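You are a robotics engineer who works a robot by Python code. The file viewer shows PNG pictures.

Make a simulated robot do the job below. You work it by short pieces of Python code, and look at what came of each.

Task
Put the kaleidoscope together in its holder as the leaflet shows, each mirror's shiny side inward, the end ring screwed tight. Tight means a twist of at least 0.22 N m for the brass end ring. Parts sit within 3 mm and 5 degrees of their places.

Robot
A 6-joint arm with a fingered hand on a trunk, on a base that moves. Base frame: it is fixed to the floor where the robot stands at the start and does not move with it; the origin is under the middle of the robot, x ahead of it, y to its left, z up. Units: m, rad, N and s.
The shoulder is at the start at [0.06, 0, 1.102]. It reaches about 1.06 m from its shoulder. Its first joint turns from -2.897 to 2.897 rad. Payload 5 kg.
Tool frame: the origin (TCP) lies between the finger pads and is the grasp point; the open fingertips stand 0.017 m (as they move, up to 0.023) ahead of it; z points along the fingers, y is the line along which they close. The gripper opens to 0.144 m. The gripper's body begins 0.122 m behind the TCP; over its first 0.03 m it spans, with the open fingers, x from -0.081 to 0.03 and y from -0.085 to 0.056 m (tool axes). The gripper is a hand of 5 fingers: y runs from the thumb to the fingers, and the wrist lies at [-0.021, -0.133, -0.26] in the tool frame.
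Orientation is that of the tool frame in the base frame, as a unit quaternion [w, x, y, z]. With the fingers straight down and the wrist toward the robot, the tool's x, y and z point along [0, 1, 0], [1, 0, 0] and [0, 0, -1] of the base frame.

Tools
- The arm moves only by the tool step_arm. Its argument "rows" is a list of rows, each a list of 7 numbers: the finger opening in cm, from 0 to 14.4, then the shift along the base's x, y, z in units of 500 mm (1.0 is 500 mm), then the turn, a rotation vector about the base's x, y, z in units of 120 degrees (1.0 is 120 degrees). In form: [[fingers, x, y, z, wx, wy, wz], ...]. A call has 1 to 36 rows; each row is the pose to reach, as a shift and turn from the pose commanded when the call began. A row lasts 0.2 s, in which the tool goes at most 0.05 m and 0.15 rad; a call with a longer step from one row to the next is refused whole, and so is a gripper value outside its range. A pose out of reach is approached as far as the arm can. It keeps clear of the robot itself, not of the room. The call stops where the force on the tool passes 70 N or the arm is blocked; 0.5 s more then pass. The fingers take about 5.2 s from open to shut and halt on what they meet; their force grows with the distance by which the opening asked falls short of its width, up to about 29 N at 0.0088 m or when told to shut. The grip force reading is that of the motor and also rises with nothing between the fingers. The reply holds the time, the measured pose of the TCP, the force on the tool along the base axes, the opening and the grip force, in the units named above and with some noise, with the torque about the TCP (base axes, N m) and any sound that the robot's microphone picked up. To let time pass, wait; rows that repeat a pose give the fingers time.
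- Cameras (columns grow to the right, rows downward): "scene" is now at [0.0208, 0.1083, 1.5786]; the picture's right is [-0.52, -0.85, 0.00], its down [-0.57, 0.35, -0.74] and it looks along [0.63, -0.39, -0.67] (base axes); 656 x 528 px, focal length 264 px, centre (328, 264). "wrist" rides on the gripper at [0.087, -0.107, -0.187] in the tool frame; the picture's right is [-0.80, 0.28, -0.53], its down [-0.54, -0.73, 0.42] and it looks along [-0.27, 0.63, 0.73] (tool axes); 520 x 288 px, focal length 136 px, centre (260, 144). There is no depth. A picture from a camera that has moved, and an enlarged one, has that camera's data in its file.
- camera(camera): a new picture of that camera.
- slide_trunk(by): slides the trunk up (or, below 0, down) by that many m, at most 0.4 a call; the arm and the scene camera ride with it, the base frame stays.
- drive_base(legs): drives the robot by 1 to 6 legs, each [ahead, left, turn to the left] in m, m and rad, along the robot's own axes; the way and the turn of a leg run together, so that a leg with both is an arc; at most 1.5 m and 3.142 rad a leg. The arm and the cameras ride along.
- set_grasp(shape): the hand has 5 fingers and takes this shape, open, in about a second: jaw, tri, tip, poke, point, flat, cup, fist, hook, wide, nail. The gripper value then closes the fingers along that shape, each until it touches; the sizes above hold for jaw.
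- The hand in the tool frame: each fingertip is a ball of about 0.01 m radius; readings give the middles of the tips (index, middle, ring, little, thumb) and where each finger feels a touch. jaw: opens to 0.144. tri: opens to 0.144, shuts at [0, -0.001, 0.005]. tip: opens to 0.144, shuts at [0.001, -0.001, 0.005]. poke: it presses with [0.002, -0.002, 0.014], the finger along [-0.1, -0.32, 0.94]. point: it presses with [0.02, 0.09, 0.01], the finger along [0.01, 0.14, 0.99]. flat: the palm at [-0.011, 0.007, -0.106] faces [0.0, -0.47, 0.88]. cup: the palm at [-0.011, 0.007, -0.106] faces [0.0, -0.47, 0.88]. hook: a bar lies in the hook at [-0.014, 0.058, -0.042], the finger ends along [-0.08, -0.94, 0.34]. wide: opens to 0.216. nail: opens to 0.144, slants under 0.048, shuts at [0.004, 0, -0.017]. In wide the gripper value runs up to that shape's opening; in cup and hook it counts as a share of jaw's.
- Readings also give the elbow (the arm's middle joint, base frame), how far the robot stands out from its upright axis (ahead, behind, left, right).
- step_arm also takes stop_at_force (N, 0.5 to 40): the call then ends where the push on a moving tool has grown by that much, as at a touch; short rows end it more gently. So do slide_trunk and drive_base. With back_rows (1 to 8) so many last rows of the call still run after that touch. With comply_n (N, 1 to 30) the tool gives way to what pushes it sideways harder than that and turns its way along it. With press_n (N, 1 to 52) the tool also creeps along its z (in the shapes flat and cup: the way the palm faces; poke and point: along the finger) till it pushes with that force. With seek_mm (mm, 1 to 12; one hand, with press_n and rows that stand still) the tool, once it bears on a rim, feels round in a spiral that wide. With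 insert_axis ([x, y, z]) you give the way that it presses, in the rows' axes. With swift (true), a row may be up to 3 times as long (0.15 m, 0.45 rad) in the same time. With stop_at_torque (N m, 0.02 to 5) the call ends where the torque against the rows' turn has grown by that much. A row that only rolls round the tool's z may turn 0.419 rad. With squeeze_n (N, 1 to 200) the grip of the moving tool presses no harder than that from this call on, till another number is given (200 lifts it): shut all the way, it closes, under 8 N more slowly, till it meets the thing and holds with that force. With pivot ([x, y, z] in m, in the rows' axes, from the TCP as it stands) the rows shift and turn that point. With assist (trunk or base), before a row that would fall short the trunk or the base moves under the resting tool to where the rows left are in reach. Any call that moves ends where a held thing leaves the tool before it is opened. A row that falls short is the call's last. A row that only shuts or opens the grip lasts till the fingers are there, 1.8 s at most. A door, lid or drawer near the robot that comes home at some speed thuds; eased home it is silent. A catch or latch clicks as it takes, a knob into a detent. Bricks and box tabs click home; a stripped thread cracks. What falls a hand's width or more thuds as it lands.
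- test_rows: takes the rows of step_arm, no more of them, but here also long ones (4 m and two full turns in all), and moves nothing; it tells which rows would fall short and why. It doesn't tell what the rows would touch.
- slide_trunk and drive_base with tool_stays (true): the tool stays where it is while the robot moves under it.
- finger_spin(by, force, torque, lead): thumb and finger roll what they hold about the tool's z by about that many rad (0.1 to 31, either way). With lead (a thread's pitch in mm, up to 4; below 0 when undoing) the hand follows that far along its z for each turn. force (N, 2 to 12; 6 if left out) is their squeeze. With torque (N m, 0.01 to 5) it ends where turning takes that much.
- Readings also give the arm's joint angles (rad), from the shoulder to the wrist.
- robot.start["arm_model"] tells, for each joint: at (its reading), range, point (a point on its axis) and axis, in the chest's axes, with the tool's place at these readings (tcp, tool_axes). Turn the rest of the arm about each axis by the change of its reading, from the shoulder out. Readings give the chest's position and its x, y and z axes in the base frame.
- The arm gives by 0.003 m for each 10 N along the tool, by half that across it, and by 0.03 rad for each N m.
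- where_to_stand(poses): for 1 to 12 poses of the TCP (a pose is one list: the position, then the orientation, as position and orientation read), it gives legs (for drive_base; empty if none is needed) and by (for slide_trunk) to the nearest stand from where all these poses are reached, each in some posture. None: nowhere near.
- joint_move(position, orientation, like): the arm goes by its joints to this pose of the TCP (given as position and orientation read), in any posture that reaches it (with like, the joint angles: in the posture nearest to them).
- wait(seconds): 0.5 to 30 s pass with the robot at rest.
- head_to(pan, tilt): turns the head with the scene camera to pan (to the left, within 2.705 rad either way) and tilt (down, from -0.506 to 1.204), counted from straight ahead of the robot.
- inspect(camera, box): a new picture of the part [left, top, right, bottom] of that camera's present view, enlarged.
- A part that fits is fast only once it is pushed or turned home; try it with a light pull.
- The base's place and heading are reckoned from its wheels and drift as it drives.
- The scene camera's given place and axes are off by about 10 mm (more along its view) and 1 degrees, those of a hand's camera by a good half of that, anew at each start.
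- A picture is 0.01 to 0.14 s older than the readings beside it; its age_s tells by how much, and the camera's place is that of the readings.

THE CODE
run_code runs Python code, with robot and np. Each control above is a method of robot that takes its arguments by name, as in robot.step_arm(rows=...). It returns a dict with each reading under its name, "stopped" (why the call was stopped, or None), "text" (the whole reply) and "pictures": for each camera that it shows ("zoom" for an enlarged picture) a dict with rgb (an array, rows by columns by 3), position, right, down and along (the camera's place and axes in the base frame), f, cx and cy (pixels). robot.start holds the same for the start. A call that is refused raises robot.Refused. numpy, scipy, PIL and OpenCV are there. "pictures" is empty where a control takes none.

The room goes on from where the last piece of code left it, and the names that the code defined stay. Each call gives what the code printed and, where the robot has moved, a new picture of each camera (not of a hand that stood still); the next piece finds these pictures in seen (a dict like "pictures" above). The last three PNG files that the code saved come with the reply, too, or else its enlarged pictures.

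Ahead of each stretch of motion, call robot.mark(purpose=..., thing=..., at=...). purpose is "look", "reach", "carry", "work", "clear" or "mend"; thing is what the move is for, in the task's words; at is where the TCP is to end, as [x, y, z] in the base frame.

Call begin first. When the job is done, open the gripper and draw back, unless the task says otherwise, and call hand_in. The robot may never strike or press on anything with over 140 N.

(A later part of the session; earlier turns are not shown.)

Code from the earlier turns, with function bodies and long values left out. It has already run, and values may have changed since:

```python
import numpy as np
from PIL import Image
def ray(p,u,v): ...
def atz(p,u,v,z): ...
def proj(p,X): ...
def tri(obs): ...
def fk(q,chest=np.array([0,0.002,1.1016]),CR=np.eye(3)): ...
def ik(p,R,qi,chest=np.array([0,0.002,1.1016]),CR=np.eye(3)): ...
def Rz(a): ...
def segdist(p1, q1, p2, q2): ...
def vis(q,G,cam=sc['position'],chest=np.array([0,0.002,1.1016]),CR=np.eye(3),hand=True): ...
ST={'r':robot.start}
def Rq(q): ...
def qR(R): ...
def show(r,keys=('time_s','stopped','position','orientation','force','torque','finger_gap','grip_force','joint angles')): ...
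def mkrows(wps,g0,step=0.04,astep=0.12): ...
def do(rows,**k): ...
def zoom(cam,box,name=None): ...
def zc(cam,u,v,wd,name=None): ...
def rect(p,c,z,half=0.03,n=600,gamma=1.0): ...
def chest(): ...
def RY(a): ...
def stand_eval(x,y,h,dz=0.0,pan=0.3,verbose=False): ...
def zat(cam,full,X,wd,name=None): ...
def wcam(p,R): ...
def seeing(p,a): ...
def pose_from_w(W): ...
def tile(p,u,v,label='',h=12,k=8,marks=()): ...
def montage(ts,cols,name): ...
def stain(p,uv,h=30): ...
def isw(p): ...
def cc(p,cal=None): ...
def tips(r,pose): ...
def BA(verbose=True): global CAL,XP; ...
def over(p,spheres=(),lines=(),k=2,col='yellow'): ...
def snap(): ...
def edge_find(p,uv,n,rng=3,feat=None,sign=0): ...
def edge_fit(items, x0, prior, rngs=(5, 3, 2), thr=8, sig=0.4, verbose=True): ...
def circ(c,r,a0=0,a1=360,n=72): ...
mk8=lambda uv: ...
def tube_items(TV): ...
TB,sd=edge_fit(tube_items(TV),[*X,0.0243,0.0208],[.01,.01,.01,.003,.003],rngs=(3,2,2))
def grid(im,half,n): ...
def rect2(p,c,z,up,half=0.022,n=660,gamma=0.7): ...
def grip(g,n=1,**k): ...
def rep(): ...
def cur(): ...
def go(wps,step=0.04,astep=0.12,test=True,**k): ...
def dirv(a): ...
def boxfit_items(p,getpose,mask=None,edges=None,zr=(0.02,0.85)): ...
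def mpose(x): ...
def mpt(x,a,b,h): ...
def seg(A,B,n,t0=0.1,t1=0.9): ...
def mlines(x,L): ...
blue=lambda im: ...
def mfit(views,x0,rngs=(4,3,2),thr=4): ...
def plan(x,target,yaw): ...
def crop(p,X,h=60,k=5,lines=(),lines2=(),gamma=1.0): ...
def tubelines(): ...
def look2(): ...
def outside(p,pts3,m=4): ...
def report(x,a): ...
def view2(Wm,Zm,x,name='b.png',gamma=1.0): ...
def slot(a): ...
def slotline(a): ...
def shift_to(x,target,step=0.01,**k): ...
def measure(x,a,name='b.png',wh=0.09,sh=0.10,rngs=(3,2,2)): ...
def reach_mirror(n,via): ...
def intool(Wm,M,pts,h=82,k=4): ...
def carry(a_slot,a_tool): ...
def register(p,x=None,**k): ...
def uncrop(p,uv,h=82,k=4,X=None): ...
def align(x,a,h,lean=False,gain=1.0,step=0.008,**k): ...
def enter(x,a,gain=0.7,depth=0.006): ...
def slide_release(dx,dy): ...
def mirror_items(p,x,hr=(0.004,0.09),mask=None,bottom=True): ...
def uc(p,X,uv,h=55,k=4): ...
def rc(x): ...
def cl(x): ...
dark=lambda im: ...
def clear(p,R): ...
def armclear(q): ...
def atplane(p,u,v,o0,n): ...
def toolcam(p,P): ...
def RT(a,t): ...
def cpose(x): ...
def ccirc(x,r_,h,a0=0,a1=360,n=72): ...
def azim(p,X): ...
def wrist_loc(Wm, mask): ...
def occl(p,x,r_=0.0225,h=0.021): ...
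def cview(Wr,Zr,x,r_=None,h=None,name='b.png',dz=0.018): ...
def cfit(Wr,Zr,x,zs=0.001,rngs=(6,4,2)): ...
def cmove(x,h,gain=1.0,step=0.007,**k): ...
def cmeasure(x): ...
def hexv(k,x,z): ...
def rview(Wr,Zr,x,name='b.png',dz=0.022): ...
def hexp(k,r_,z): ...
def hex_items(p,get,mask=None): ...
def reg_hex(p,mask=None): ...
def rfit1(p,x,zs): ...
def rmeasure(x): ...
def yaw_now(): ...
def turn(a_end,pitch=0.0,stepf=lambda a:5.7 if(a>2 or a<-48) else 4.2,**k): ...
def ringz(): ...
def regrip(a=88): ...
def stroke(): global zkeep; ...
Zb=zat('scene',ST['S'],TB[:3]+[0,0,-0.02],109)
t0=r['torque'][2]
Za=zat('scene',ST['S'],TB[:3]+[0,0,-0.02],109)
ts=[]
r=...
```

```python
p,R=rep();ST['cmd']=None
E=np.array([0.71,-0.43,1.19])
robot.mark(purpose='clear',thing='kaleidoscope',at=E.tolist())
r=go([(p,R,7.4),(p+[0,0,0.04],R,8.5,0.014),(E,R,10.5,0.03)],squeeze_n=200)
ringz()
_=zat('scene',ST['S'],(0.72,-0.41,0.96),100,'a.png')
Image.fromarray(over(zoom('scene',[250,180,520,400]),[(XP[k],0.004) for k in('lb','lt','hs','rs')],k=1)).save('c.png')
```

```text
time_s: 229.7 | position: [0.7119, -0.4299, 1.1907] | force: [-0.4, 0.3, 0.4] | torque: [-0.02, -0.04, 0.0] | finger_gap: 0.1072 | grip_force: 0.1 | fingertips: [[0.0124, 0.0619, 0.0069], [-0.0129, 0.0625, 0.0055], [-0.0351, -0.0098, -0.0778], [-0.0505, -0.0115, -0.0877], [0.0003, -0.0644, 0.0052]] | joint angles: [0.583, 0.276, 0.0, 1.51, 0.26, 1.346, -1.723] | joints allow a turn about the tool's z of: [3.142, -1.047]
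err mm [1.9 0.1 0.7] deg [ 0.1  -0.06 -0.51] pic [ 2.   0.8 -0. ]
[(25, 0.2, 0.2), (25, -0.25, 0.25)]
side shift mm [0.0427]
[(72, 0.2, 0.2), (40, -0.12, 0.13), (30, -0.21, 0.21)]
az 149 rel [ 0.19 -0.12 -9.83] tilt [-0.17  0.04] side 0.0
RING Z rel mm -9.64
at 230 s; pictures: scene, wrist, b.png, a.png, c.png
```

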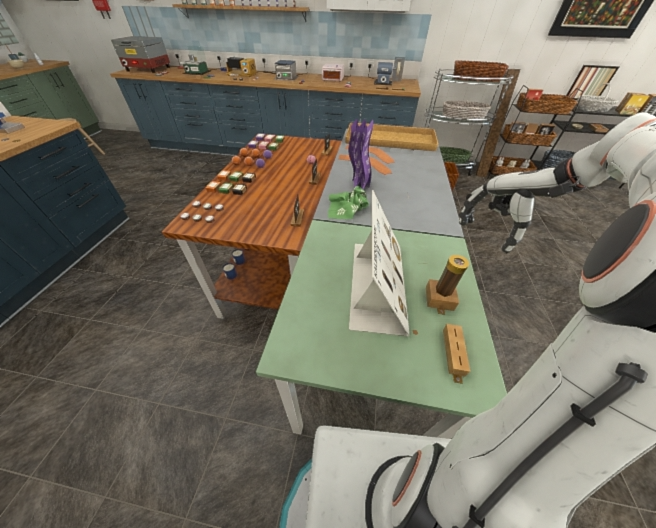

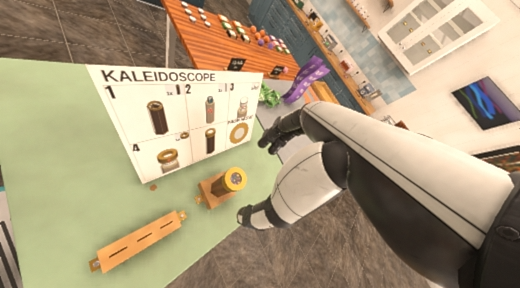

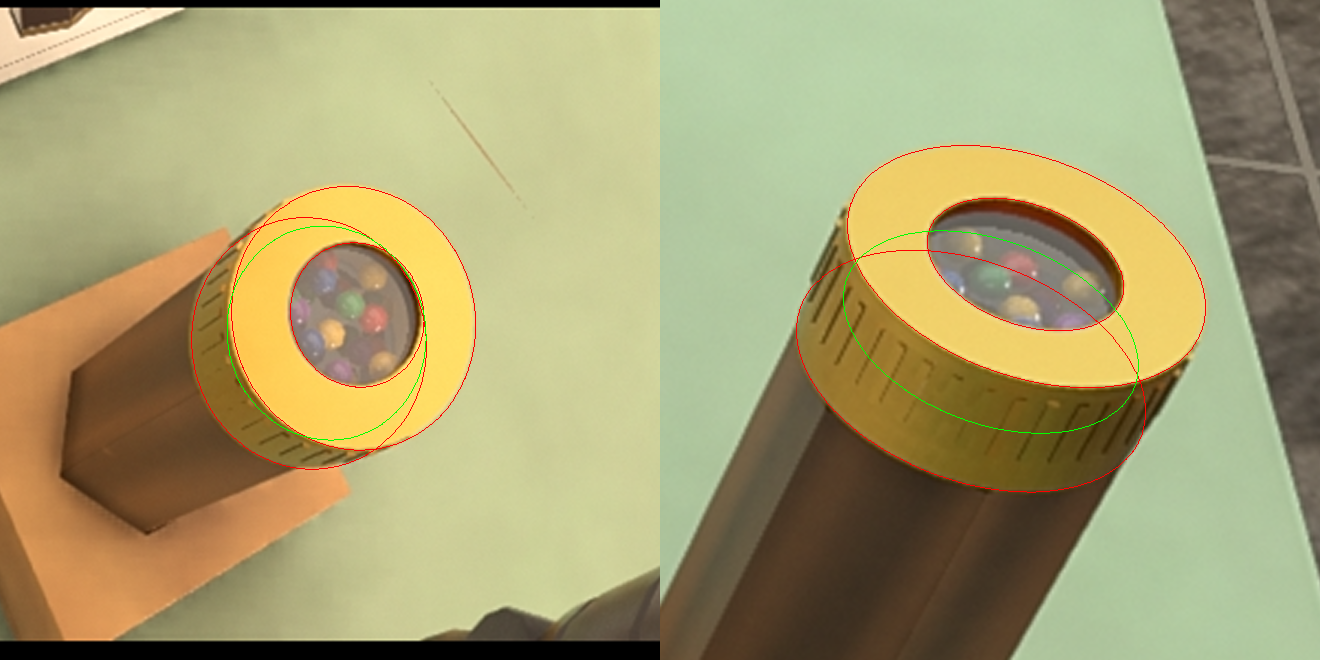

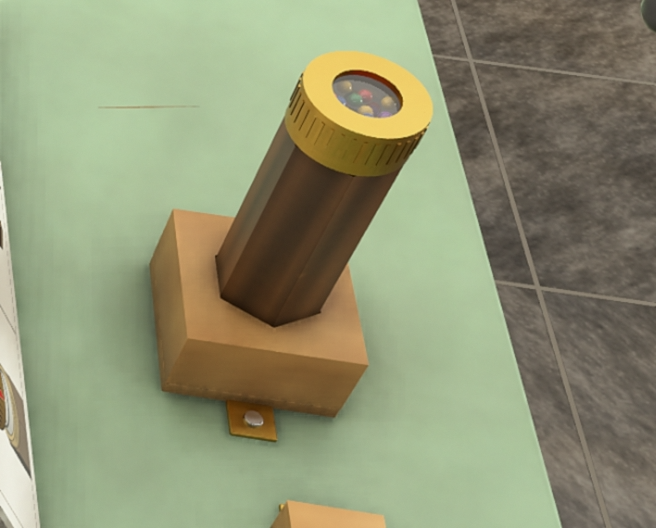

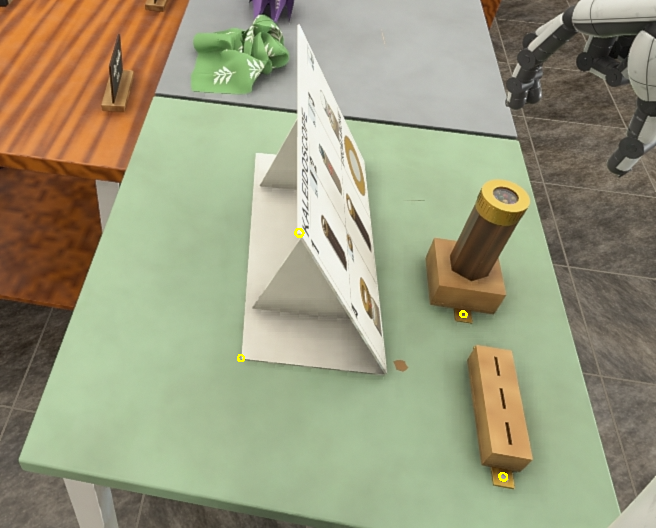

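Request:
hand_in()

```text
Handed in.
```

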